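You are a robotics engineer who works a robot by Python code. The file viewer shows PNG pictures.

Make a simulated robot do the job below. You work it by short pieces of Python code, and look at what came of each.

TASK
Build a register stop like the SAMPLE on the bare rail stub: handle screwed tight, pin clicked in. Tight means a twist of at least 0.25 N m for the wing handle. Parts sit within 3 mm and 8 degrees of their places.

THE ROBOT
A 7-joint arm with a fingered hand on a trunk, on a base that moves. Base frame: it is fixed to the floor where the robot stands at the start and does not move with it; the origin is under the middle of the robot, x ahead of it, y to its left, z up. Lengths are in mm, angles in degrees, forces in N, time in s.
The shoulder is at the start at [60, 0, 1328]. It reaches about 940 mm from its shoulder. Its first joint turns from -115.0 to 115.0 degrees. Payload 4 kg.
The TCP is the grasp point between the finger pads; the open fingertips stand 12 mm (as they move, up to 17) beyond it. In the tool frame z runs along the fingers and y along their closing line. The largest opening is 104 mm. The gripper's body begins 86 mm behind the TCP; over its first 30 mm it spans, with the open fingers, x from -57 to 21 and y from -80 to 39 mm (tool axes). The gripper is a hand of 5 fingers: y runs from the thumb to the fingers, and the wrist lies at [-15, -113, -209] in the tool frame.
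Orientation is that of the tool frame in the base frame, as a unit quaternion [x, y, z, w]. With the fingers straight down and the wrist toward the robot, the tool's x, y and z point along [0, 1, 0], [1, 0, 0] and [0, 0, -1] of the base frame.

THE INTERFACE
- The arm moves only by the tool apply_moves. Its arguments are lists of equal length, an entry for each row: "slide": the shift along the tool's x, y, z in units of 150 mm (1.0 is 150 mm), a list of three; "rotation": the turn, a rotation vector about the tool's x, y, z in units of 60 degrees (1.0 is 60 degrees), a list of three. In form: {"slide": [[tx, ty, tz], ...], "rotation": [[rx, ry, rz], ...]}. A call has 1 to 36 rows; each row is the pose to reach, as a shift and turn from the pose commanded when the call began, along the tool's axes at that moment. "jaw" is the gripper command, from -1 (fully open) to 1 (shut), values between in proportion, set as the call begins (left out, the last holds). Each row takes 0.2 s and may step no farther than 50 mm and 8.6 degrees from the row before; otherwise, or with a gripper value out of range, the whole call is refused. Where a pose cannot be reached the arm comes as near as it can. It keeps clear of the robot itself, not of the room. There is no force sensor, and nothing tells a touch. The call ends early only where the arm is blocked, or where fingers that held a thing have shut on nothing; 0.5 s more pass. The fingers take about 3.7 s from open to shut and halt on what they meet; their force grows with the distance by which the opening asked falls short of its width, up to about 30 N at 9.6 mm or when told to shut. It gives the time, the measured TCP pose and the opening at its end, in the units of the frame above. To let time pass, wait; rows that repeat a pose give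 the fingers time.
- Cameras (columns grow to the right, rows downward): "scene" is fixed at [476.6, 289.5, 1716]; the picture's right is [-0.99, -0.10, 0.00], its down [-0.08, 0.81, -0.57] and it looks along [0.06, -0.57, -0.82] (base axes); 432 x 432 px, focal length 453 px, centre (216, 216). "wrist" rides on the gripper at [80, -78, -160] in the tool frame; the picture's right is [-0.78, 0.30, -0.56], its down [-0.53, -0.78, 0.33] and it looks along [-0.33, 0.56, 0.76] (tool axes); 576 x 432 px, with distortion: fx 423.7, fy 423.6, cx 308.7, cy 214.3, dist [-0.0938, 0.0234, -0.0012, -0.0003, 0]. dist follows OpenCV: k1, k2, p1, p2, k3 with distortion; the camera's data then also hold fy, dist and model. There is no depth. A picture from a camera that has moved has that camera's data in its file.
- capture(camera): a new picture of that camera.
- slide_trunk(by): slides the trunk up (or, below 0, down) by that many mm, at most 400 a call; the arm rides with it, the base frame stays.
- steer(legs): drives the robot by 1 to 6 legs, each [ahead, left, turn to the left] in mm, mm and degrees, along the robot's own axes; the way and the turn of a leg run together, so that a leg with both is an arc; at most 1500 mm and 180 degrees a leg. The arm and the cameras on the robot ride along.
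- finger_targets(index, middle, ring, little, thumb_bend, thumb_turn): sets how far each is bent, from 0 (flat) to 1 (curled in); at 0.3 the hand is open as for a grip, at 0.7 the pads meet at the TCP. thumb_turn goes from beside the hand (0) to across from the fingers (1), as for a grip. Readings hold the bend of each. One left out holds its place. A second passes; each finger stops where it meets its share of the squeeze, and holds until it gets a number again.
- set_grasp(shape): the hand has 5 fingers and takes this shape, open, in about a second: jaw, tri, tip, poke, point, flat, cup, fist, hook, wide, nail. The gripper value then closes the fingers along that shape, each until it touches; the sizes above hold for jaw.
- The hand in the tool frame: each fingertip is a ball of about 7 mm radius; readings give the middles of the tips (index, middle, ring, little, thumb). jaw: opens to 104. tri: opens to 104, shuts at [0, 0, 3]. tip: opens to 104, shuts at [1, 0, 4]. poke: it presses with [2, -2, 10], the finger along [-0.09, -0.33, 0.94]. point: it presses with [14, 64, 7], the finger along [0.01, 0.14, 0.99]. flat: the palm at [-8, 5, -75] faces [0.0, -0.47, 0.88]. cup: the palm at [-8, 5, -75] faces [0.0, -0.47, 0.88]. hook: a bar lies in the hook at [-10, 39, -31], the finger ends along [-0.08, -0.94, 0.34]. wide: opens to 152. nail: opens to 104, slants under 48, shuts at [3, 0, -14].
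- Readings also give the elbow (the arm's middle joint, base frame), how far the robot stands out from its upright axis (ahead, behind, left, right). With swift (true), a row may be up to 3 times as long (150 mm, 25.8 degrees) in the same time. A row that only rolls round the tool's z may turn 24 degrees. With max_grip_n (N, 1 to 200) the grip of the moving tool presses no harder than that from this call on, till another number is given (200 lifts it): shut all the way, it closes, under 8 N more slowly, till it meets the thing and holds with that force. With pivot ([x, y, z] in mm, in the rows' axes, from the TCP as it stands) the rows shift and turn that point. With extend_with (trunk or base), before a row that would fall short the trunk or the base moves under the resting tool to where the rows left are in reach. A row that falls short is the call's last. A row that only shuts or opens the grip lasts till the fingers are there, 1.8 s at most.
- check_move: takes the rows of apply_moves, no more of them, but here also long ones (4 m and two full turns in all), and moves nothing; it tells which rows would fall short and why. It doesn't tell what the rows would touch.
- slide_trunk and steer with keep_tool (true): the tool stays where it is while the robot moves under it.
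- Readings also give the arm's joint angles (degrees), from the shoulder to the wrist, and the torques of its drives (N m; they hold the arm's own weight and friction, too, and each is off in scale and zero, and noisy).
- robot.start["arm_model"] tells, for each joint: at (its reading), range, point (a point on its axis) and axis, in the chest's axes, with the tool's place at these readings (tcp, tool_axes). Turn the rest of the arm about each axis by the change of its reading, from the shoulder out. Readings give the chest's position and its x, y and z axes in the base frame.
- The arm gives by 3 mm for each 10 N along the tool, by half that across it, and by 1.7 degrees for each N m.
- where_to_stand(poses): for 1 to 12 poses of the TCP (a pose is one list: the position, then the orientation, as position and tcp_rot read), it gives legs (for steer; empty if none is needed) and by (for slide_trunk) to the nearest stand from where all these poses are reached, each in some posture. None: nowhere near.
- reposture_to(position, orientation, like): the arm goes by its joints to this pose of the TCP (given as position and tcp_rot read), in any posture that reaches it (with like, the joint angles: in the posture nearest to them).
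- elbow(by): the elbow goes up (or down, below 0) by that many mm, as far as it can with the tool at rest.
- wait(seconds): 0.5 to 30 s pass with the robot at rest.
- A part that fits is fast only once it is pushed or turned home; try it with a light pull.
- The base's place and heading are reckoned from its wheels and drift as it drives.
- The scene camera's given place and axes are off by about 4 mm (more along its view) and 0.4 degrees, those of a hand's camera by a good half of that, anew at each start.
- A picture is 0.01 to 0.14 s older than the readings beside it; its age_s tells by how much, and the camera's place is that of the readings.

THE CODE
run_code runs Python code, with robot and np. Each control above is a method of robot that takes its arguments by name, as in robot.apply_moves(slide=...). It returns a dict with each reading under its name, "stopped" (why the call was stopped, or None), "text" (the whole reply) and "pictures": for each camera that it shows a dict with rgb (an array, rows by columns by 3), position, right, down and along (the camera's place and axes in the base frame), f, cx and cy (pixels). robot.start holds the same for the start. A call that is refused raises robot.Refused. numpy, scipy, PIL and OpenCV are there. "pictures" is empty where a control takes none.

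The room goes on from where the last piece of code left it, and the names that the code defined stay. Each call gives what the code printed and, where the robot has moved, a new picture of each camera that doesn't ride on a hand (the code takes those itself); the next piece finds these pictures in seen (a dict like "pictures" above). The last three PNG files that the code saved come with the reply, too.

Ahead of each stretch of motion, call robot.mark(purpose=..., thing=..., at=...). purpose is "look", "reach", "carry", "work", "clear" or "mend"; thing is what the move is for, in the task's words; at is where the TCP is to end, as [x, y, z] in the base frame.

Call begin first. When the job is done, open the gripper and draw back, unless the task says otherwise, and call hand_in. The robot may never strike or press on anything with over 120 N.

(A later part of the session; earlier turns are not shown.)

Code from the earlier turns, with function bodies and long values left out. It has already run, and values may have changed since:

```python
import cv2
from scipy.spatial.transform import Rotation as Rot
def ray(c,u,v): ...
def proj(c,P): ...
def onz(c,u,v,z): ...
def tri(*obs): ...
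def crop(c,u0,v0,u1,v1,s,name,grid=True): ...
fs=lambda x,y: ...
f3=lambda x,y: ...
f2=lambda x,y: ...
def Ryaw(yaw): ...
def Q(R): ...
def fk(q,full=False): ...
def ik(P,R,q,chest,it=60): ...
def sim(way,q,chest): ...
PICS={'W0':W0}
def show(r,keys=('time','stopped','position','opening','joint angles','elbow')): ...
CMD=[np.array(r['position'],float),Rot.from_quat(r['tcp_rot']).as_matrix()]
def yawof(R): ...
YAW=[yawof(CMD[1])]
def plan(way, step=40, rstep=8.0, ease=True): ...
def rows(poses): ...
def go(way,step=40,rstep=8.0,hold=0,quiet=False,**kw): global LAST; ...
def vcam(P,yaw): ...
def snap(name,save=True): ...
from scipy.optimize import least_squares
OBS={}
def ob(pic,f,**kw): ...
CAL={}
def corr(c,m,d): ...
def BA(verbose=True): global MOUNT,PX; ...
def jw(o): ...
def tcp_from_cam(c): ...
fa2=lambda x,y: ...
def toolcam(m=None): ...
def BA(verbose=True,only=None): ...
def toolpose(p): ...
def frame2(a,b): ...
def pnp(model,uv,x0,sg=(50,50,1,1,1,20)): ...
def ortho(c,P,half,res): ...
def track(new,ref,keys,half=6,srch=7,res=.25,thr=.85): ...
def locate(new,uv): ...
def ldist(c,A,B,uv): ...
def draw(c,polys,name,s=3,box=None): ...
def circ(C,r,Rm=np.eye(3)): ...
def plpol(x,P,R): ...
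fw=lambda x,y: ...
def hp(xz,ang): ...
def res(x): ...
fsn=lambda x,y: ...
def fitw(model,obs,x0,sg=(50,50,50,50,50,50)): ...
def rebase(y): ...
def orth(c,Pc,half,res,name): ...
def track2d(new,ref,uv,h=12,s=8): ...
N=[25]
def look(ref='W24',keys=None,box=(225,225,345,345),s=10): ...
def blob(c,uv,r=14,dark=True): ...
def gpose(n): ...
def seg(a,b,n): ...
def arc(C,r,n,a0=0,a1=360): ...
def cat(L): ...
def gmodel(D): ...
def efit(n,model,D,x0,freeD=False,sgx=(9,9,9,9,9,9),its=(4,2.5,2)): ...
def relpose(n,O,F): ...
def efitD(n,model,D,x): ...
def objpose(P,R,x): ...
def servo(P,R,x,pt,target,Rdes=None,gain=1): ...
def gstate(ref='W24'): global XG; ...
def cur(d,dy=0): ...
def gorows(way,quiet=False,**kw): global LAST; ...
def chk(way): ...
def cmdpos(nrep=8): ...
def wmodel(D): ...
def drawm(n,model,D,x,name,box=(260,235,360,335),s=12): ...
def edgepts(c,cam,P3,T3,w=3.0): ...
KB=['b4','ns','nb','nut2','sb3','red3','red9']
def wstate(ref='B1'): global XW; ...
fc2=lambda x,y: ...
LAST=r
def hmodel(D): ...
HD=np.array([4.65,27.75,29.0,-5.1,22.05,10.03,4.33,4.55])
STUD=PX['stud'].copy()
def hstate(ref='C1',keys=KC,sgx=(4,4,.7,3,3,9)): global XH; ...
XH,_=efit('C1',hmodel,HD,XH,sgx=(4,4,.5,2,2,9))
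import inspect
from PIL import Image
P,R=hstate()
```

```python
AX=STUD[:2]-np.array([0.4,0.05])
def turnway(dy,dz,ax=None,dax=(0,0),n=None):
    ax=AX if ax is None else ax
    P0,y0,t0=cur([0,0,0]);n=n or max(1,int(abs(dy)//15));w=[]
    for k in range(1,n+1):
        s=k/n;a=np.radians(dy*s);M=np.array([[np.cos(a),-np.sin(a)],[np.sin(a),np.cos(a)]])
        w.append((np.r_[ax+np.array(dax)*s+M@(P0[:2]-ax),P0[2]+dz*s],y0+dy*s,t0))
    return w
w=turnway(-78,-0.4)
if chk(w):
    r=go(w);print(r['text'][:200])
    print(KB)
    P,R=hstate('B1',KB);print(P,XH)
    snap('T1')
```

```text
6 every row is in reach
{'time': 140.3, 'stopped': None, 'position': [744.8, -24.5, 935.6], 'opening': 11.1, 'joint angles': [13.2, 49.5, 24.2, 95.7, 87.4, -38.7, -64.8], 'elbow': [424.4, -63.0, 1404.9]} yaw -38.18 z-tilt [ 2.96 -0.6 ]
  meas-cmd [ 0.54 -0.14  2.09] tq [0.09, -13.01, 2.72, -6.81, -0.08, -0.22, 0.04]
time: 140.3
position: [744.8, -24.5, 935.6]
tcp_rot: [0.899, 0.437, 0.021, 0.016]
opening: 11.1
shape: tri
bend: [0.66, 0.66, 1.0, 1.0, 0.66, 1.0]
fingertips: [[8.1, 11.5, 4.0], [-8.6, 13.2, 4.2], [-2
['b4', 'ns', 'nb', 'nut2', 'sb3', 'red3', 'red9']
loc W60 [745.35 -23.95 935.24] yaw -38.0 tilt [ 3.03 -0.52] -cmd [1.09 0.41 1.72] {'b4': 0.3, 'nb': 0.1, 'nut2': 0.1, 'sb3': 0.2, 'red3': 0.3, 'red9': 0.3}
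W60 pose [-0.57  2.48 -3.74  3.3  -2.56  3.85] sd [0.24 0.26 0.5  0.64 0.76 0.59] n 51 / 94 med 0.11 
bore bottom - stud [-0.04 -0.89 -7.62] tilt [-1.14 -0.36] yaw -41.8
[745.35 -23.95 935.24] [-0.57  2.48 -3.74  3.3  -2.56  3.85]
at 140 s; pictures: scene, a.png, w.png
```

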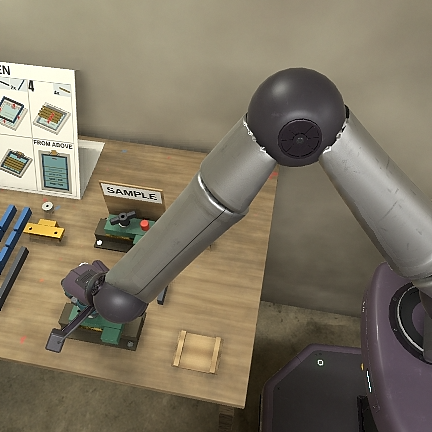

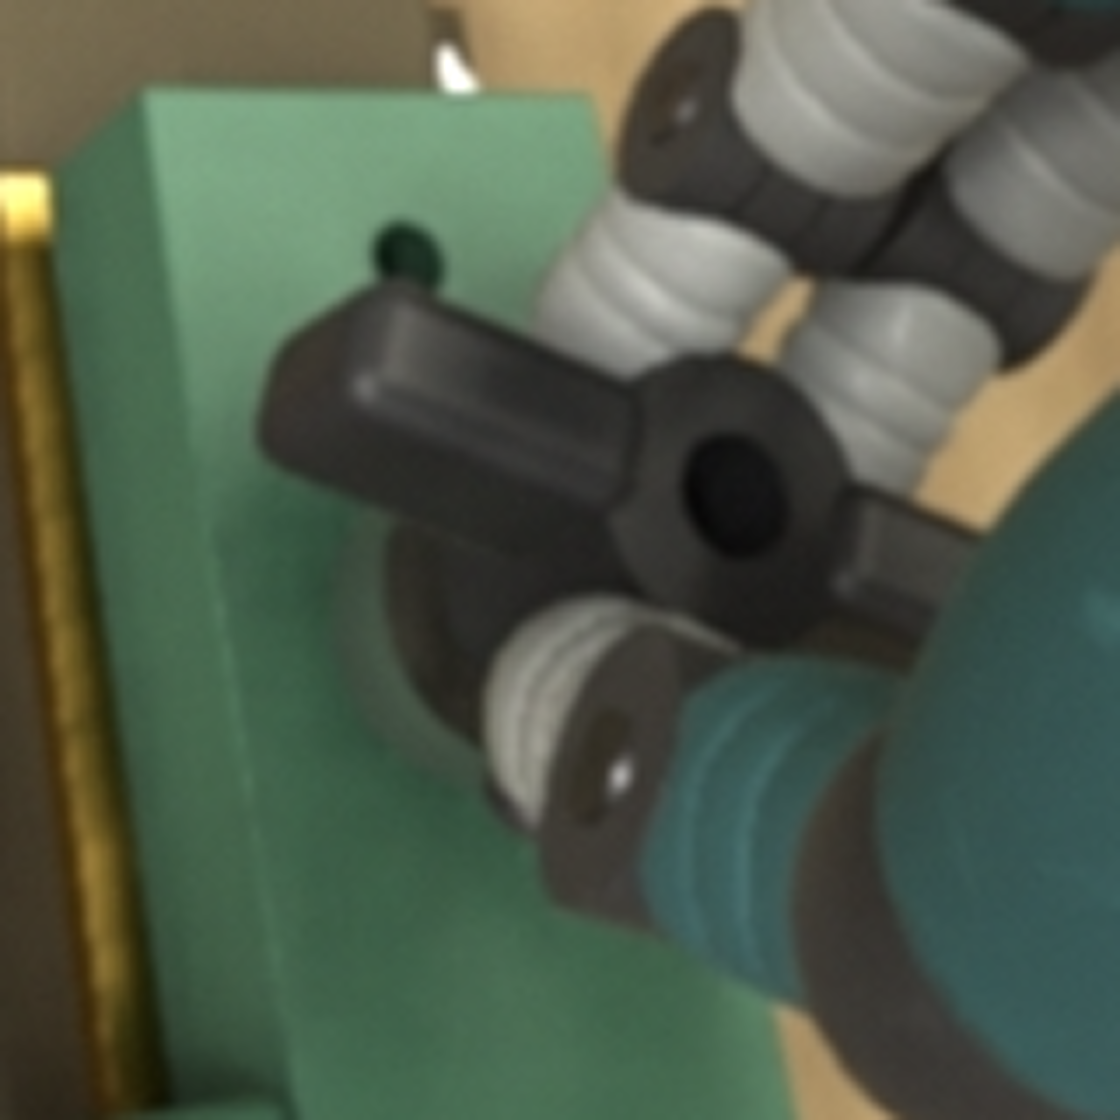

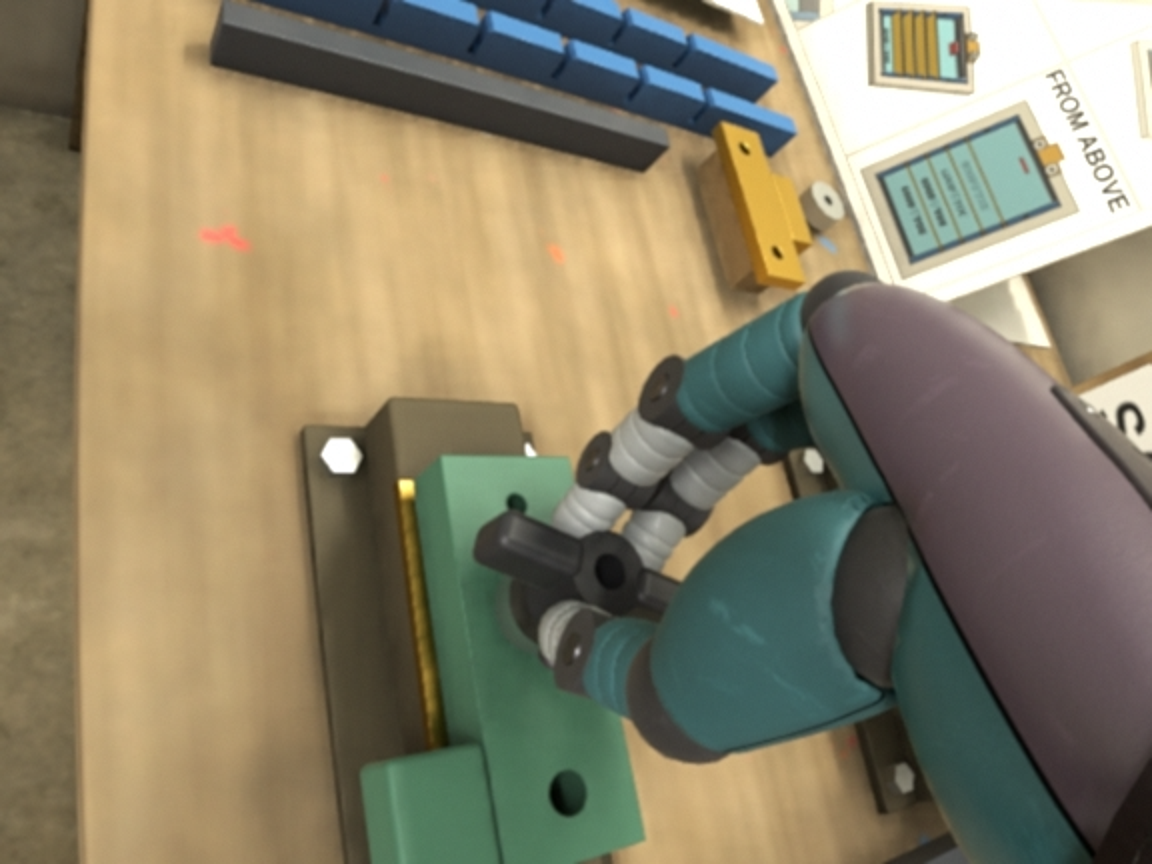

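```python
print(HD)
for y0 in (-6,-10,-14,-18):
    x,_=efit('W60',hmodel,HD,np.array([-0.6,2.4,-3.8,3.3,-1,y0]),sgx=(4,4,2,3,3,9));O,Ro=objpose(P,R,x)
    print('   bore bottom - stud',O+Ro@[0,0,22]-STUD,'top',O,'tilt',np.degrees(Ro[:2,2]),'yaw',round(yawof(Ro),1))
print(LAST['text'])
```

```text
[ 4.65 27.75 29.   -5.1  22.05 10.03  4.33  4.55]
W60 pose [-0.34  2.23 -4.18  3.02 -1.31 -8.55] sd [0.12 0.15 0.27 0.4  0.57 0.3 ] n 81 / 94 med 0.1 
   bore bottom - stud [ 0.24 -0.38 -7.19] top [746.68 -25.55 939.51] tilt [-0.21  0.07] yaw -29.4
W60 pose [-0.35  2.24 -4.16  3.04 -1.33 -8.54] sd [0.12 0.14 0.26 0.4  0.54 0.28] n 82 / 94 med 0.1 
   bore bottom - stud [ 0.23 -0.4  -7.2 ] top [746.68 -25.56 939.49] tilt [-0.23  0.06] yaw -29.4
W60 pose [-0.33  2.22 -4.2   3.   -1.3  -8.55] sd [0.12 0.15 0.27 0.4  0.57 0.3 ] n 81 / 94 med 0.09 
   bore bottom - stud [ 0.25 -0.37 -7.17] top [746.67 -25.53 939.52] tilt [-0.17  0.07] yaw -29.4
W60 pose [-0.26  2.13 -4.35  3.07 -1.45 -8.44] sd [0.1  0.13 0.24 0.39 0.48 0.26] n 82 / 94 med 0.08 
   bore bottom - stud [ 0.16 -0.3  -7.02] top [746.64 -25.43 939.67] tilt [-0.32 -0.02] yaw -29.5
time: 140.3
position: [744.8, -24.5, 935.6]
tcp_rot: [0.899, 0.437, 0.021, 0.016]
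opening: 11.1
shape: tri
bend: [0.66, 0.66, 1.0, 1.0, 0.66, 1.0]
fingertips: [[8.1, 11.5, 4.0], [-8.6, 13.2, 4.2], [-25.8, -4.0, -65.8], [-36.8, -6.2, -71.2], [-0.2, -13.0, 3.2]]
joint angles: [13.2, 49.5, 24.2, 95.7, 87.4, -38.7, -64.8]
joint torques: [0.09, -13.01, 2.72, -6.81, -0.08, -0.22, 0.04]
elbow: [424.4, -63.0, 1404.9]
joints allow a turn about the tool's z of: [310.0, -210.0]
trunk travel left (down, up): [-758.0, 232.0]
robot x, y, heading: [106.6, -2.0, -0.2]
stands out: [680.0, 276.0, 276.0, 276.0]
chest position: [109.8, 0.3, 1176.5]
chest axes: [[1.0, -0.0024, -0.0016], [0.0024, 1.0, -0.0006], [0.0016, 0.0006, 1.0]]
at 140 s; pictures: none, as the robot has not moved
```

```python
XH=np.array([-0.34,2.23,-4.18,3.02,-1.31,-8.55])
w=turnway(-112,-0.3)
if chk(w):
    r=go(w);print(r['text'])
    snap('T2')
    XH,_=efit('T2',hmodel,HD,XH,sgx=(4,4,2,3,3,9))
print({k:np.round(v,1) for k,v in PX.items()})
```

```text
8 every row is in reach
{'time': 144.0, 'stopped': None, 'position': [747.8, -23.9, 936.1], 'opening': 10.7, 'joint angles': [1.6, 79.8, 25.9, 29.5, 139.4, -110.6, -18.5], 'elbow': [512.4, -10.4, 1240.3]} yaw -150.19 z-tilt [-1.29 -2.69]
  meas-cmd [0.44 0.02 2.89] tq [-1.0, -17.16, 3.41, -7.29, 0.33, -0.22, 0.01]
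time: 144.0
position: [747.8, -23.9, 936.1]
tcp_rot: [0.865, -0.501, 0.002, 0.026]
opening: 10.7
shape: tri
bend: [0.66, 0.66, 1.0, 1.0, 0.66, 1.0]
fingertips: [[8.1, 11.5, 4.0], [-8.6, 13.2, 4.2], [-25.8, -4.0, -65.8], [-36.8, -6.2, -71.2], [-0.2, -13.0, 3.2]]
joint angles: [1.6, 79.8, 25.9, 29.5, 139.4, -110.6, -18.5]
joint torques: [-1.0, -17.16, 3.41, -7.29, 0.33, -0.22, 0.01]
elbow: [512.4, -10.4, 1240.3]
joints allow a turn about the tool's z of: [10.0, -150.0]
trunk travel left (down, up): [-758.0, 232.0]
robot x, y, heading: [106.6, -2.0, -0.2]
stands out: [798.0, 276.0, 276.0, 276.0]
chest position: [109.8, 1.1, 1177.5]
chest axes: [[1.0, -0.0024, -0.0023], [0.0024, 1.0, -0.0005], [0.0023, 0.0005, 1.0]]
T2 pose [-0.95  2.98 -2.63  3.11 -0.76 -8.67] sd [0.19 0.21 0.39 0.5  0.5  0.28] n 79 / 94 med 0.11 
{'b1': array([801.6, -61.3, 860.8]), 'b2': array([666.3, -49.3, 860.9]), 'b3': array([671.7,  12.6, 860.8]), 'blue': array([ 796.6, -496.7,  849.3]), 'dow': array([774.4, -27.5, 895.4]), 'gb': array([ 530. , -380. ,  869.2]), 'gm': array([ 556.8, -417. ,  869.2]), 'gs': array([ 573.3, -439.8,  869.3]), 'k1': array([497. , -17.8, 861.1]), 'k2': array([506.8, -18.6, 861. ]), 'k3': array([503.6,  51.9, 861.1]), 'k4': array([572.9,  45.2, 861.3]), 'p1': array([589. , -14.5, 866.9]), 'p2': array([485.8,  -6. , 866.7]), 'p3': array([490. ,  41.6, 866.9]), 'p4': array([593.6,  32.2, 866.9]), 'pb': array([529.7,  14.1, 866.8]), 'pin': array([ 557.5, -239. ,  885.9]), 'ps': array([501.7,  16.6, 866.8]), 'r1': array([813.5, -52. , 879.4]), 'r2': array([655.1, -38.8, 879.5]), 'r3': array([659.8,   4.2, 879.5]), 'red2': array([888.1,  21.4, 849.4]), 'red3': array([ 892.9, -109.4,  849.3]), 'red4': array([ 676.6, -485.6,  849.3]), 'sb3': array([ 653.4, -196.5,  860.7]), 'spin':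 array([ 681.9, -230.4,  921.7]), 'stud': array([746.4, -25.1, 924.7]), 'tc': array([442.3, 101.8, 849.1]), 'wash': array([ 751.5, -446.2,  857.5]), 'wing': array([527.7, -86.5, 872. ]), 'b4': array([807. ,   0.8, 860.8]), 'nut1': array([ 804.9, -140.2,  865.8]), 'nut2': array([ 934.2, -292.7,  864.8]), 'r4': array([816.8,  -9.6, 879.5]), 'sb4': array([ 788.8, -208.4,  860.7]), 'k5': array([582.2,  44.7, 861. ]), 'k6': array([576. , -25.4, 860.9]), 'k7': array([566.7, -24.3, 861. ]), 'g1': array([ 565. , -462.8,  869. ]), 'g2': array([ 597.6, -439.3,  869.4]), 'red5': array([ 527. , -477.8,  849.3]), 'g3': array([ 596.8, -439.9,  849.2]), 'tc2': array([ 392.1, -494.3,  849.7]), 'red6': array([ 788.9, -371.7,  849.3]), 'red7': array([ 826.5, -429.9,  849.2]), 'red8': array([ 724.3, -350.2,  849.3]), 'sc': array([ 852.8, -518.3,  853.1]), 'ns': array([774. , -27.2, 904.8]), 'red9': array([ 868. , -165. ,  849.3]), 'nb': array([700.3, -20.6, 904.7]), 'bar1': array([634.5, -79.7, 871.5]), 'kk6': array([576.1, -24.6, 862.4]), 'tb1': array([719.4,  20.9, 904.2]), 'tb2': array([717.6,  -0.7, 904.2]), 'fl3': array([660.6,  22.3, 853.8]), 'pc': array([683.1, -42.1, 884.7])}
at 144 s; pictures: scene, w.png
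```

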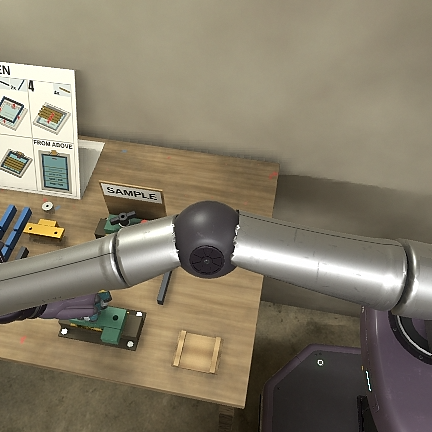

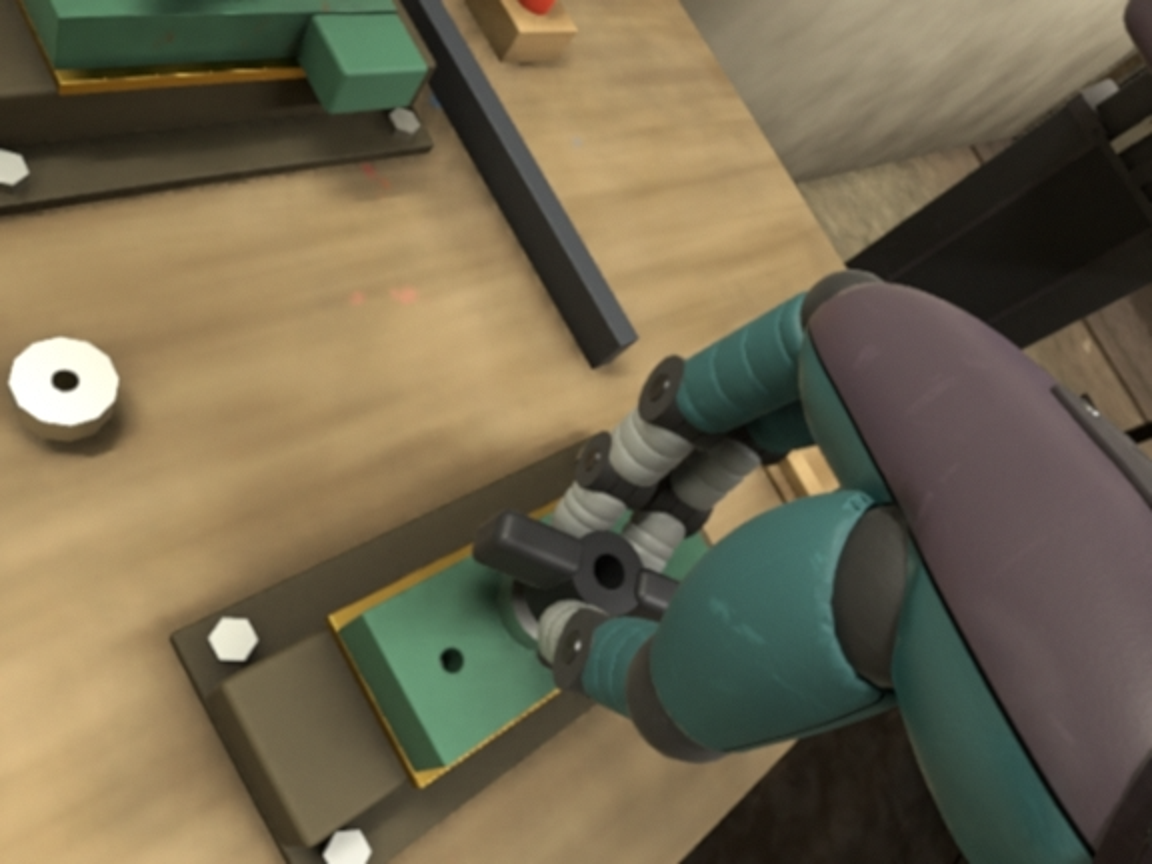

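```python
c=PICS['T2']
uv={'b1':blob(c,f2(233,639),15,False),'ns':blob(c,f2(452,660),9,True),'nut1':blob(c,f2(65,380),10,True),'sb3':f2(404,119),'b4':f2(347,850)}
print(uv)
P,R=locate('T2',uv)
for x in (XH,np.array([-0.34,2.23,-4.18,3.02,-1.31,-8.55])):
    O,Ro=objpose(P,R,x);print('bore bottom - stud',O+Ro@[0,0,22]-STUD,'top',O,'tilt',np.degrees(Ro[:2,2]),'yaw',round(yawof(Ro),1))
a=np.hstack([cv2.resize(np.ascontiguousarray(PICS[n]['rgb'][235:345,230:345]),None,fx=6,fy=6,interpolation=cv2.INTER_CUBIC) for n in ('W60','T2')]);Image.fromarray(a).save('a.png')
drawm('T2',hmodel,HD,XH,'b.png',box=(230,235,345,345),s=9)
```

```text
{'b1': (np.float64(116.02883346661335), np.float64(319.0639394242303)), 'ns': (np.float64(225.50882158283406), np.float64(329.6713024244113)), 'nut1': (np.float64(32.130715339233035), np.float64(189.87253301025424)), 'sb3': (201.75, 59.25), 'b4': (173.25, 424.75)}
loc T2 [748.44 -24.44 935.65] yaw -150.2 tilt [-1.25 -2.75] -cmd [ 1.09 -0.51  2.44] {'b1': 0.8, 'ns': 0.3, 'nut1': 0.5, 'sb3': 0.1, 'b4': 0.6}
bore bottom - stud [-0.57  0.03 -8.31] top [745.44 -24.96 938.38] tilt [ 0.89 -0.37] yaw -141.5
bore bottom - stud [ 0.27  0.1  -6.78] top [746.43 -25.05 939.91] tilt [0.51 0.03] yaw -141.6
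at 144 s; pictures: a.png, b.png
```

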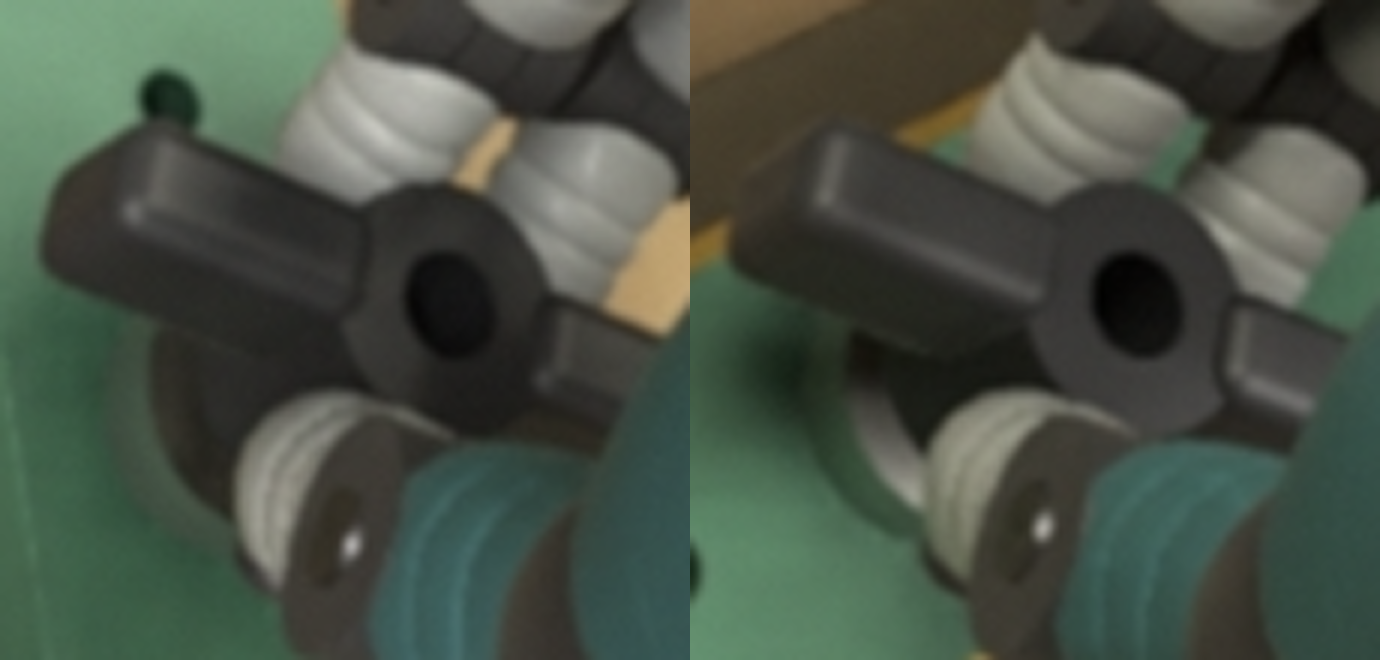

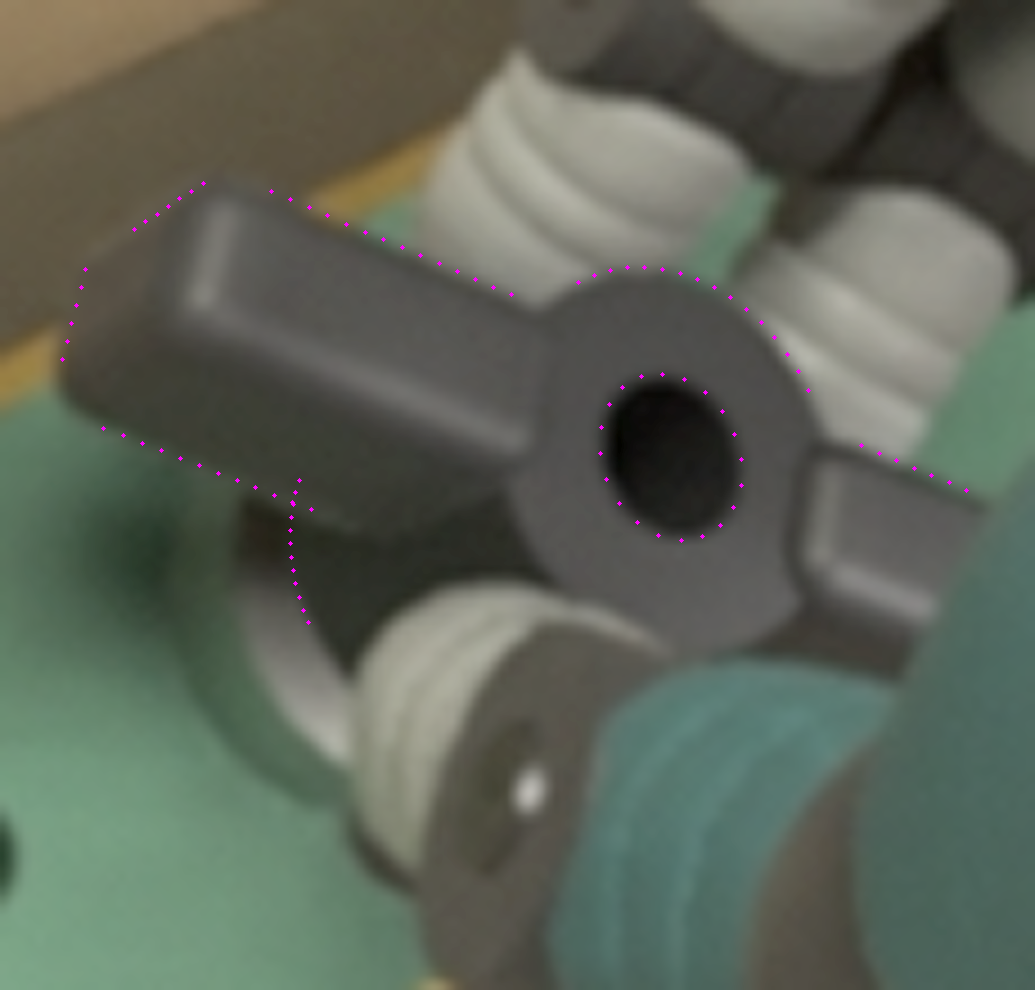

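```python
def go2(way,lead=0,step=40,rstep=8.0,hold=0,quiet=False,**kw):
    global LAST
    ps=[(CMD[0].copy(),CMD[1].copy(),YAW[0])]*lead+plan(way,step,rstep);ps+=[ps[-1]]*hold
    while ps:
        a,ps=ps[:36],ps[36:]
        sl,ro=rows(a)
        r=robot.apply_moves(slide=sl,rotation=ro,**kw);LAST=r
        if r['stopped'] or not r['text'].startswith('time'):
            print('STOPPED',r['text'])
            CMD[0]=np.array(r['position'],float);CMD[1]=Rot.from_quat(r['tcp_rot']).as_matrix()
            y=yawof(CMD[1]);YAW[0]=y+360*round(((YAW[0]+a[-1][2])/2-y)/360);break
        CMD[0],CMD[1],YAW[0]=a[-1]
    if not quiet: show(r);print('  meas-cmd',np.array(r['position'])-CMD[0],'tq',r['joint torques'])
    return r
def hubpose(yaw,z,off=(0,1.2)):
    Rr=Ryaw(yaw);return (np.r_[AX-(Rr@[off[0],off[1],0])[:2],z],yaw)
t0=cur([0,0,0])[2]
w=[cur([0,0,21]),(hubpose(-135,957)[0],-135,t0*0.8),hubpose(-50,957),hubpose(22,957),hubpose(32,953),hubpose(32,936.5)]
if chk(w):
    robot.mark(purpose='reach',thing='wing handle',at=hubpose(32,936.5)[0].round(1).tolist())
    r=go2(w,lead=1,jaw=jw(30))
    XH=np.array([0,1.2,-3,0,0,-6.]);P,R=hstate(sgx=(4,4,2,1,1,9));print(P,XH,r['fingertips'])
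```

```text
13 would fall short: row 13 (row 13: joint 7 at its end (1 is at the shoulder); short by 6.0 mm and 3.0 degrees; another posture of the arm reaches the last pose; with extend_with the robot looks for a place from which the rows are in reach)
at 144 s; pictures: scene
```

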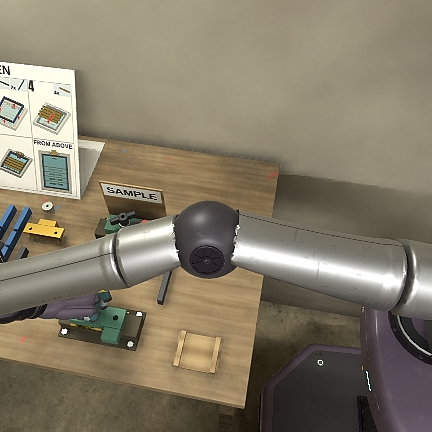

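```python
for j in robot.start['arm_model']['joints'] if isinstance(robot.start['arm_model'],dict) and 'joints' in robot.start['arm_model'] else [robot.start['arm_model']]: print(j)
def chk2(way,step=40,rstep=8,full=False):
    ps=plan(way,step,rstep);sl,ro=rows(ps)
    tx=robot.check_move(slide=sl,rotation=ro)['text'];print(len(ps),tx if full else tx.split('\n')[0]);return tx.startswith('every row')
chk2(w,full=True)
for ye in (0,15,25,32,40):
    print(ye,end=' ');chk2([cur([0,0,21]),(hubpose(-135,957)[0],-135,t0*0.8),hubpose(-50,957),hubpose(ye,957)])
    print(ye,end=' tilt ');chk2([cur([0,0,21]),(hubpose(-135,957)[0],-135,t0),(hubpose(-50,957)[0],-50,t0),(hubpose(ye,957)[0],ye,t0)])
```

```text
{'at': [102.96, 27.18, 28.16, 110.34, 36.0, 43.09, -104.61], 'range': [[-112.0, 112.0], [-18.0, 155.0], [-147.0, 147.0], [2.0, 152.0], [-164.0, 164.0], [-115.0, 115.0], [-172.0, 172.0]], 'point': [[59.8, 0.8, -99.9], [59.8, 0.9, 0.1], [49.1, -45.8, 93.6], [23.9, -154.7, 311.6], [57.8, -228.8, 234.7], [129.6, -386.3, 71.3], [171.8, -386.3, 15.5]], 'axis': [[0.0001, -0.0007, -1.0], [0.9745, -0.2243, 0.0003], [-0.1026, -0.4446, 0.8898], [0.9533, 0.2115, 0.2156], [0.302, -0.6616, -0.6863], [0.7727, -0.2517, 0.5827], [0.6019, -0.0006, -0.7985]], 'slides': [False, False, False, False, False, False, False], 'tcp': [243.1, -371.4, -137.9], 'tool_axes': [[0.0, 1.0, -0.0008], [1.0, 0.0, 0.0002], [0.0002, -0.0008, -1.0]]}
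25 would fall short: row 25 (row 25: joint 7 at its end (1 is at the shoulder); short by 17.0 mm and 3.0 degrees; another posture of the arm reaches the last pose; with extend_with the robot looks for a place from which the rows are in reach)
fingertips at the last pose, as now bent (base frame): [[751.0, -13.0, 933.0], [761.0, -27.0, 933.0], [755.0, -49.0, 1003.0], [759.0, -60.0, 1008.0], [734.0, -33.0, 934.0]]
0 21 every row is in reach
0 tilt 21 every row is in reach
15 23 every row is in reach
15 tilt 23 every row is in reach
25 24 every row is in reach
25 tilt 24 every row is in reach
32 25 would fall short: row 25 (row 25: joint 7 at its end (1 is at the shoulder); short by 0.0 mm and 3.0 degrees; another posture of the arm reaches the last pose; with extend_with the robot looks for a place from which the rows are in reach)
32 tilt 25 every row is in reach
40 26 would fall short: row 25, 26 (row 25: joint 7 at its end (1 is at the shoulder); short by 1.0 mm and 7.0 degrees; another posture of the arm reaches the last pose; with extend_with the robot looks for a place from which the rows are in reach)
40 tilt 26 every row is in reach
at 144 s; pictures: scene
```

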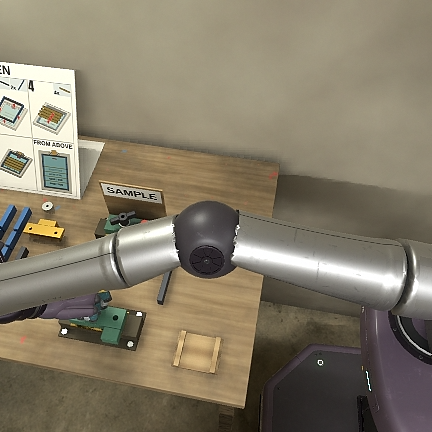

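```python
YS=-60;TIP=np.array([14,63,0.]);RC=24.5
def fpose(th,z,r=None):
    r=r or RC;a=np.radians(th)
    return (np.r_[AX+r*np.array([np.cos(a),np.sin(a)]),z]-Ryaw(YS)@TIP,YS)
w=[cur([0,0,22]),(cur([0,0,32])[0],-140,t0*0.8),fpose(198,968)]
print(w[-1])
if chk2(w+[fpose(198,931.5)]+[fpose(198-30*k,931.5) for k in range(1,13)]):
    robot.mark(purpose='reach',thing='wing handle',at=fpose(198,931.5)[0].round(1).tolist())
    r=go2(w,lead=1,jaw=jw(30))
    r=robot.set_grasp(shape='point');LAST=r;print(r['text'])
    snap('T3')
```

```text
(array([679.03,  14.8 , 968.  ]), -60)
18 every row is in reach
{'time': 148.1, 'stopped': None, 'position': [680.4, 13.9, 967.7], 'opening': 29.0, 'joint angles': [9.6, 45.0, 31.3, 99.1, 104.2, -59.6, -54.4], 'elbow': [409.7, -41.8, 1426.7]} yaw -60.34 z-tilt [ 0.12 -0.44]
  meas-cmd [ 1.37 -0.9  -0.3 ] tq [0.21, -13.8, 4.38, -7.1, -0.39, -0.13, 0.01]
time: 149.7
position: [680.2, 14.1, 967.8]
tcp_rot: [0.967, 0.255, -0.001, 0.004]
opening: 0.0
shape: point
bend: [0.27, 0.99, 0.98, 0.96, 1.0, 0.61]
fingertips: [[13.2, 66.4, -1.7], [-9.7, -6.8, -54.4], [-25.3, -10.0, -59.8], [-38.5, -11.2, -60.9], [18.5, 33.4, -26.6]]
joint angles: [9.6, 45.0, 31.4, 99.1, 104.3, -59.6, -54.4]
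joint torques: [-0.23, -13.55, 4.03, -7.62, -0.35, -0.2, 0.03]
elbow: [409.7, -41.8, 1426.7]
trunk travel left (down, up): [-758.0, 232.0]
robot x, y, heading: [106.6, -2.0, -0.2]
stands out: [629.0, 276.0, 276.0, 276.0]
chest position: [108.4, -0.1, 1177.7]
chest axes: [[1.0, -0.0023, -0.0017], [0.0023, 1.0, -0.0007], [0.0017, 0.0007, 1.0]]
at 150 s; pictures: scene, w.png
```

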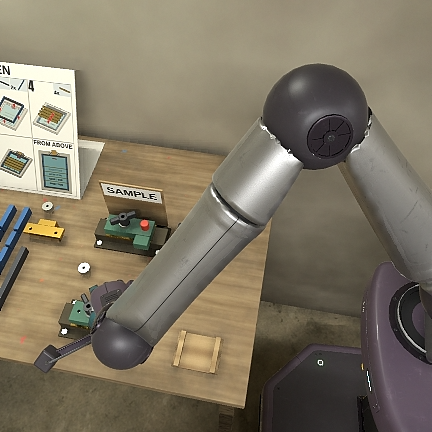

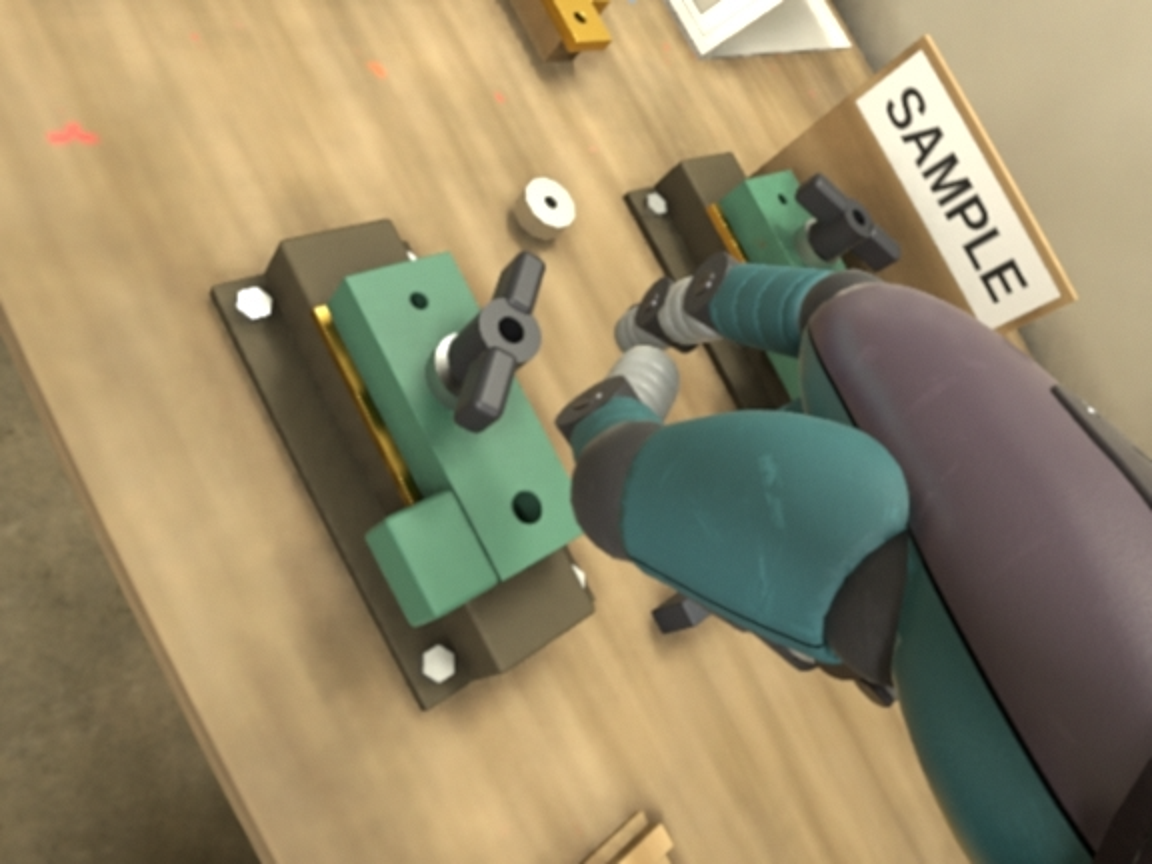

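```python
c=PICS['T3']
uv={'b4':blob(c,f2(254,303),13,False),'b3':blob(c,f2(438,663),13,False),'ns':blob(c,f2(419,300),8,True),'nb':blob(c,f2(527,507),12,True),'nut1':blob(c,f2(551,202),6,True),'sb4':blob(c,f2(656,203),8,False)}
P,R=locate('T3',uv)
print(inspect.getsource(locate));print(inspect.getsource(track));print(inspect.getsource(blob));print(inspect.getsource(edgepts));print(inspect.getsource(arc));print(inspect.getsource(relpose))
f=crop(c,195,110,315,230,9,'a.png')
hb=blob(c,f2(511,330),9,True);cc=CAL['T3']
print(hb,[ (z,onz(cc,hb,z)) for z in (936,938,940)])
```

```text
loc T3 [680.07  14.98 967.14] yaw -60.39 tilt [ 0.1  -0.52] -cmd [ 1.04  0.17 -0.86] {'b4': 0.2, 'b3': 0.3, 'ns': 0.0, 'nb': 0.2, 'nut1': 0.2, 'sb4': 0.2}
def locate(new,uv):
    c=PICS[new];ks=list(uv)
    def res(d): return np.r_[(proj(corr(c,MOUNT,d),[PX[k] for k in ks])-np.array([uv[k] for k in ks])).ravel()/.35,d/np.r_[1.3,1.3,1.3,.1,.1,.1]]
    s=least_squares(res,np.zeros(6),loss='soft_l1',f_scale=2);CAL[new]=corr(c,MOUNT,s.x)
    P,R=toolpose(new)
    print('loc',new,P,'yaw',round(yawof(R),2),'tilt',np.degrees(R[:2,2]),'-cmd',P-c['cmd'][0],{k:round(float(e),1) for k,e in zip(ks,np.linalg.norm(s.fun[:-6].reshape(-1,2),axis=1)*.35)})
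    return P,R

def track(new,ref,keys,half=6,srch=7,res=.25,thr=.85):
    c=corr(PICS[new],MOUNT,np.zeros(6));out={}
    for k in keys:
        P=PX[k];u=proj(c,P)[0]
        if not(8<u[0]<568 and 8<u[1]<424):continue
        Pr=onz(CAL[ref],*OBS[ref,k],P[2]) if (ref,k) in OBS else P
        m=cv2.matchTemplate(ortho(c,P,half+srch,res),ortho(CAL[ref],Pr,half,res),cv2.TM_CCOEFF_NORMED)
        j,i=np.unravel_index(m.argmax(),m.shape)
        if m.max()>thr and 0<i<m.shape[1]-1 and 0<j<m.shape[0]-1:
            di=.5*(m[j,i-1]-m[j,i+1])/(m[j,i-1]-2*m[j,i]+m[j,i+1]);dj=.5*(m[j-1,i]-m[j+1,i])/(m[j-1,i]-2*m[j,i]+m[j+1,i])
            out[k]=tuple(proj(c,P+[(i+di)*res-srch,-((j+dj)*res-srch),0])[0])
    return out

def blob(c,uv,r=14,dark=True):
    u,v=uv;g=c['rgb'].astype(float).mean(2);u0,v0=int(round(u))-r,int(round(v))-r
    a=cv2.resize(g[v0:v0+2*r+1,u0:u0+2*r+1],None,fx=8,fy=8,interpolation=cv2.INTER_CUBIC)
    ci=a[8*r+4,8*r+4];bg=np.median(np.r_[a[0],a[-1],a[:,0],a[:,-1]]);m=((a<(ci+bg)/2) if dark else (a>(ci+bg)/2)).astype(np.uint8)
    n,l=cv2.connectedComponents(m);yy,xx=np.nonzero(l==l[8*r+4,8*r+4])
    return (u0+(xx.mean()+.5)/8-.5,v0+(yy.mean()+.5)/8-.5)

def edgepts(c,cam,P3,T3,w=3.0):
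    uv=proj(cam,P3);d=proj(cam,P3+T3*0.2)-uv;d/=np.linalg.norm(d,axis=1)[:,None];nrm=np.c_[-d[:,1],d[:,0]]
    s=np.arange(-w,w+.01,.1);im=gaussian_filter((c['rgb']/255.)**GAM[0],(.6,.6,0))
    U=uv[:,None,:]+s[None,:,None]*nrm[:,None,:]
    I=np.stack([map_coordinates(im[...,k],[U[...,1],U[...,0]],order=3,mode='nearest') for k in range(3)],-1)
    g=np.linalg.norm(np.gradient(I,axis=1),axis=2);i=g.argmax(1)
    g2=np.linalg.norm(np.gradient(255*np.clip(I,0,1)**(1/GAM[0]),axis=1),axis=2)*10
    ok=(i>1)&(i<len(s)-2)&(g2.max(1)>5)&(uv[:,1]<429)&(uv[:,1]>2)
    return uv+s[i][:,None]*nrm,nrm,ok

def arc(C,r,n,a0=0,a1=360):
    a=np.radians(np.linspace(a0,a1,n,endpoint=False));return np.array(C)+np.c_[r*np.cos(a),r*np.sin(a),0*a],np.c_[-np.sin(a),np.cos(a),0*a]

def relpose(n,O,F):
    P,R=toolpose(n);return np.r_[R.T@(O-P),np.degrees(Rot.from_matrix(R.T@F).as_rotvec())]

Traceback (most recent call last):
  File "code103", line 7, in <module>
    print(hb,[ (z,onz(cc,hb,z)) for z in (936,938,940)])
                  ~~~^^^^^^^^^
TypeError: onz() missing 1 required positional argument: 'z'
at 150 s; pictures: a.png
```

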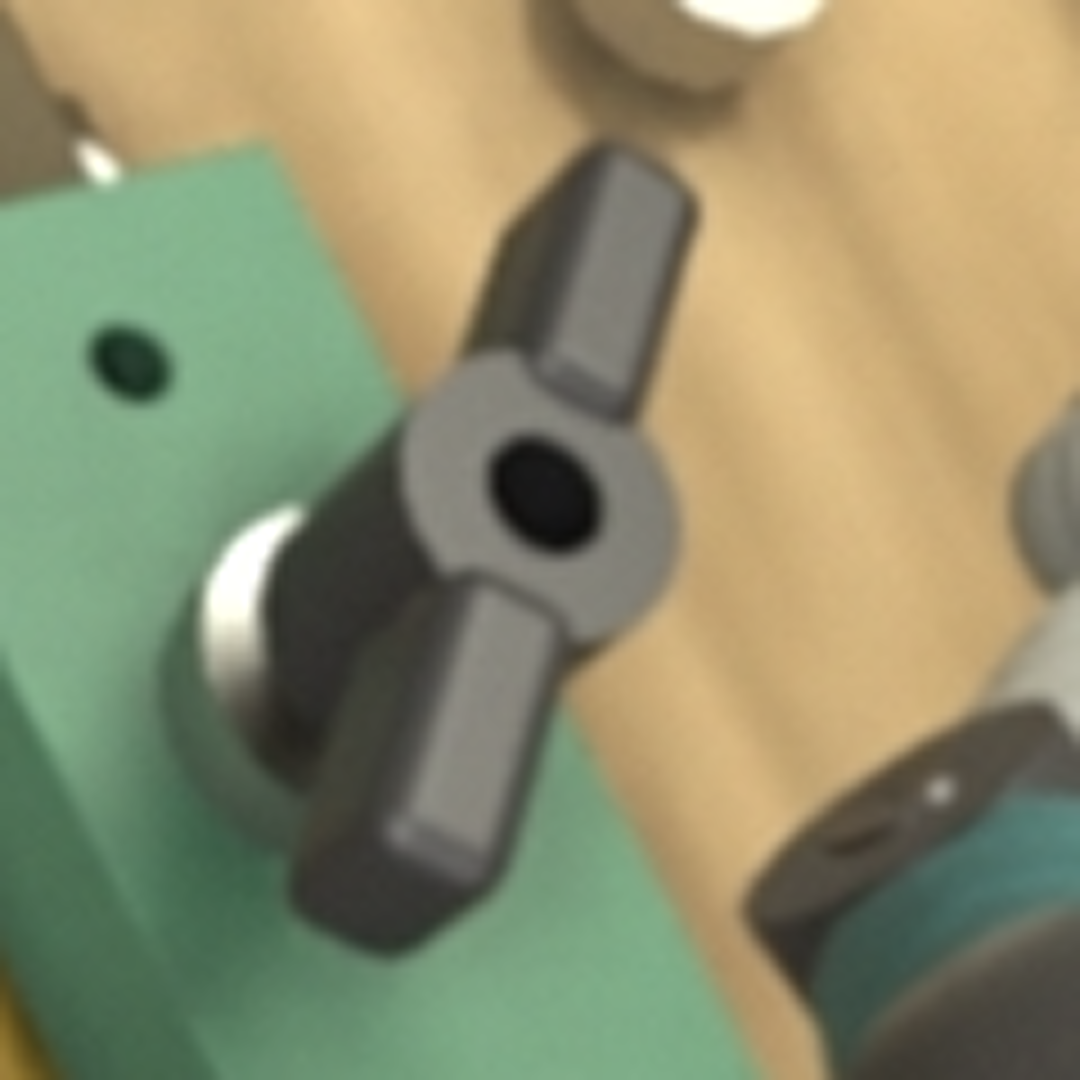

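```python
for k,v in uv.items(): OBS['T3',k]=tuple(v)
KT=list(uv)
print(hb,[ (z,onz(cc,*hb,z)) for z in (937,938,939,940)])
f3=crop(c,380,70,460,150,13,'b.png')
print([ (z,onz(cc,*blob(c,f2(859,216),5,True),z)) for z in (933,935,937)])
print('sample small hole',onz(cc,*blob(c,f2(782,199),4,True),904.75),PX['spin'])
def fitc(n,C,r,a0,a1,free,nn=20):
    # circle fit in the world: free indexes of (x,y,z,r)
    z=np.r_[C,r].astype(float);cam=CAL[n]
    for w_ in (3,2):
        Pm,Tm=arc(z[:3],z[3],nn,a0,a1);e,nr,ok=edgepts(PICS[n],cam,Pm,Tm,w_)
        def res(v):
            zz=z.copy();zz[free]=v;return ((proj(cam,arc(zz[:3],zz[3],nn,a0,a1)[0])-e)*nr).sum(1)[ok]/.25
        s=least_squares(res,z[free],loss='cauchy');z[free]=s.x
    return z,ok.sum(),round(float(np.median(abs(s.fun))*.25),2)
S2=np.array([746.5,-25.3])
print('washer top',fitc('T3',np.r_[S2,912.7],12,20,120,[2]))
print('washer bot',fitc('T3',np.r_[S2,904.7],12,60,140,[2]))
print('hub bot',fitc('T3',np.r_[S2,916.5],10,35,110,[2]))
print('hub top',fitc('T3',np.r_[S2,938.5],10,-150,-90,[2]),fitc('T3',np.r_[S2,938.5],10,30,90,[2]))
print('hole',fitc('T3',np.r_[S2,938.5],4.3,0,360,[0,2,3]))
```

```text
(np.float64(255.08745635366006), np.float64(164.58867221598703)) [(937, array([746.89, -27.04, 937.  ])), (938, array([746.7 , -26.25, 938.  ])), (939, array([746.5 , -25.46, 939.  ])), (940, array([746.31, -24.66, 940.  ]))]
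[(933, array([ 728.47, -238.08,  933.  ])), (935, array([ 728.28, -234.35,  935.  ])), (937, array([ 728.09, -230.63,  937.  ]))]
sample small hole [ 756.2  -236.65  904.75] [ 681.91 -230.37  921.75]
washer top (array([746.5 , -25.3 , 913.02,  12.  ]), np.int64(20), 0.35)
washer bot (array([746.5 , -25.3 , 904.43,  12.  ]), np.int64(20), 0.25)
hub bot (array([746.5 , -25.3 , 917.15,  10.  ]), np.int64(18), 0.21)
hub top (array([746.5 , -25.3 , 939.19,  10.  ]), np.int64(20), 0.07) (array([746.5 , -25.3 , 939.46,  10.  ]), np.int64(19), 0.11)
hole (array([746.49, -25.3 , 939.24,   4.3 ]), np.int64(20), 0.05)
at 150 s; pictures: b.png
```

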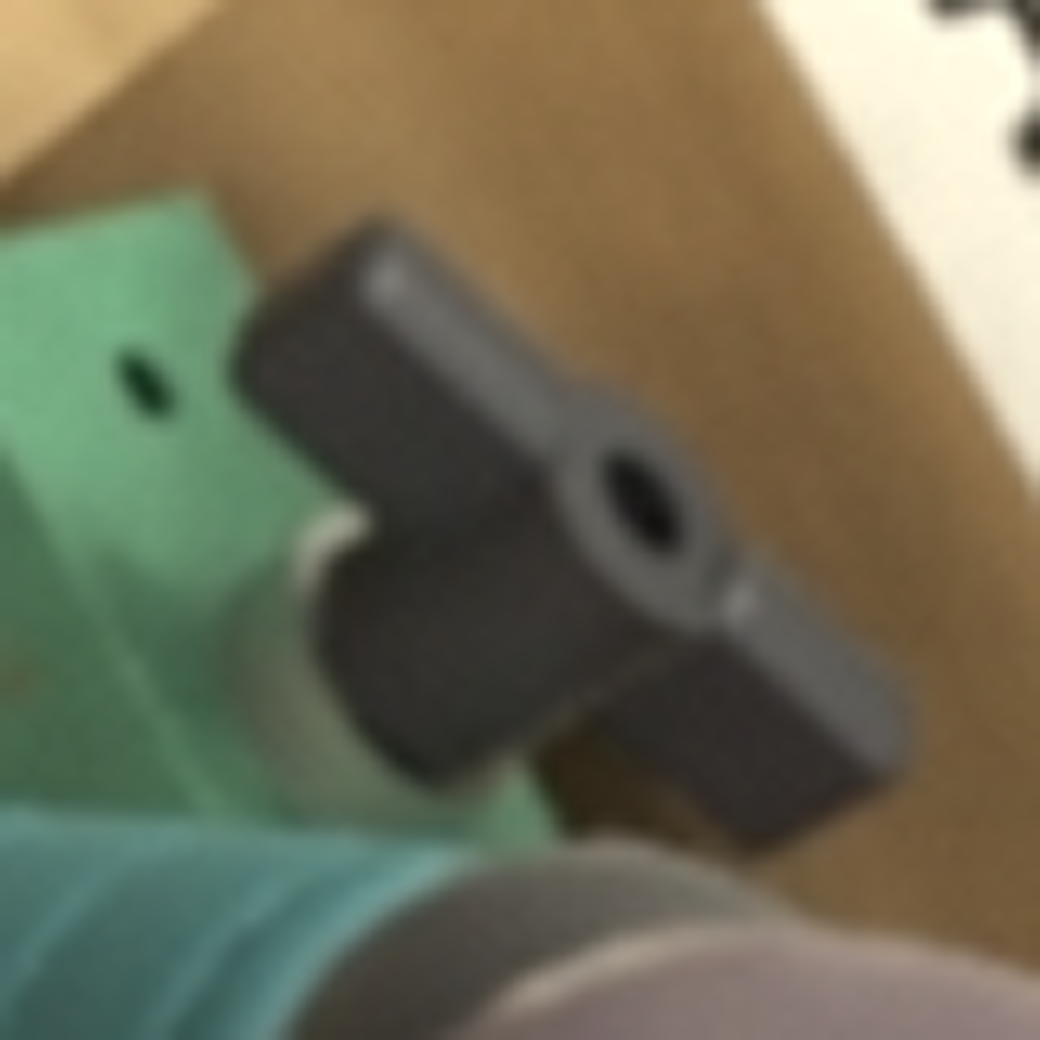

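```python
TIP=np.array([13.2,66.4,-1.7]);AX=np.array([745.85,-25.25]);RC=25
TH=[198.]
def hmeas(name=None):
    n='T%d'%N[0];N[0]+=1;c=snap(n);P,R=locate(n,track(n,'T3',KT))
    tip=P+R@np.array(LAST['fingertips'][0]);d=tip[:2]-S2
    print('tip',tip,'r',round(np.hypot(*d),1),'th',round(np.degrees(np.arctan2(d[1],d[0])),1),LAST['fingertips'][0])
    u=proj(CAL[n],np.r_[S2,HZ[0]])[0];b=blob(c,u,9,True)
    zs=np.arange(930,945,.02);dd=[np.linalg.norm(proj(CAL[n],np.r_[S2,z])[0]-b) for z in zs];z=zs[np.argmin(dd)]
    print(n,'hub top z',round(z,2),'miss px',round(min(dd),2),fitc(n,np.r_[S2,z],4.3,0,360,[0,2,3]))
    if min(dd)<1.5:HZ[0]=z
    u0,v0=int(u[0])-75,int(u[1])-65;crop(c,u0,v0,u0+140,v0+140,7,'a.png');return n,P,R
HZ=[939.2]
w=[fpose(198,z) for z in (962,948,937,932.5)]+[fpose(198-24*k,932.5-0.08*k) for k in range(1,16)]
if chk2(w):
    robot.mark(purpose='work',thing='wing handle',at=w[-1][0].round(1).tolist())
    r=gorows(w);TH[0]-=360
    HZ[0]=938;n,P,R=hmeas()
```

```text
6 every row is in reach
{'time': 154.2, 'stopped': None, 'position': [677.4, 16.1, 927.8], 'opening': 96.3, 'joint angles': [7.8, 49.7, 29.2, 99.1, 99.8, -57.8, -49.1], 'elbow': [432.3, -34.2, 1403.8]} yaw -60.2 z-tilt [ 0.18 -0.66]
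  meas-cmd [-0.04 -1.83 -1.8 ] tq [-1.16, -13.06, 5.39, -5.68, -0.05, -0.02, 0.01]
loc T61 [678.66  16.2  927.59] yaw -60.24 tilt [ 0.18 -0.59] -cmd [ 1.22 -1.73 -2.01] {'b4': 0.2, 'b3': 0.2, 'ns': 0.1, 'nut1': 0.2, 'sb4': 0.3}
tip [721.39 -33.54 929.14] r 26.4 th -161.8 [12.4, 64.4, -0.9]
T61 hub top z 938.04 miss px 0.06 (array([746.52, -25.3 , 938.1 ,   4.31]), np.int64(20), 0.02)
at 154 s; pictures: scene, w.png, a.png
```

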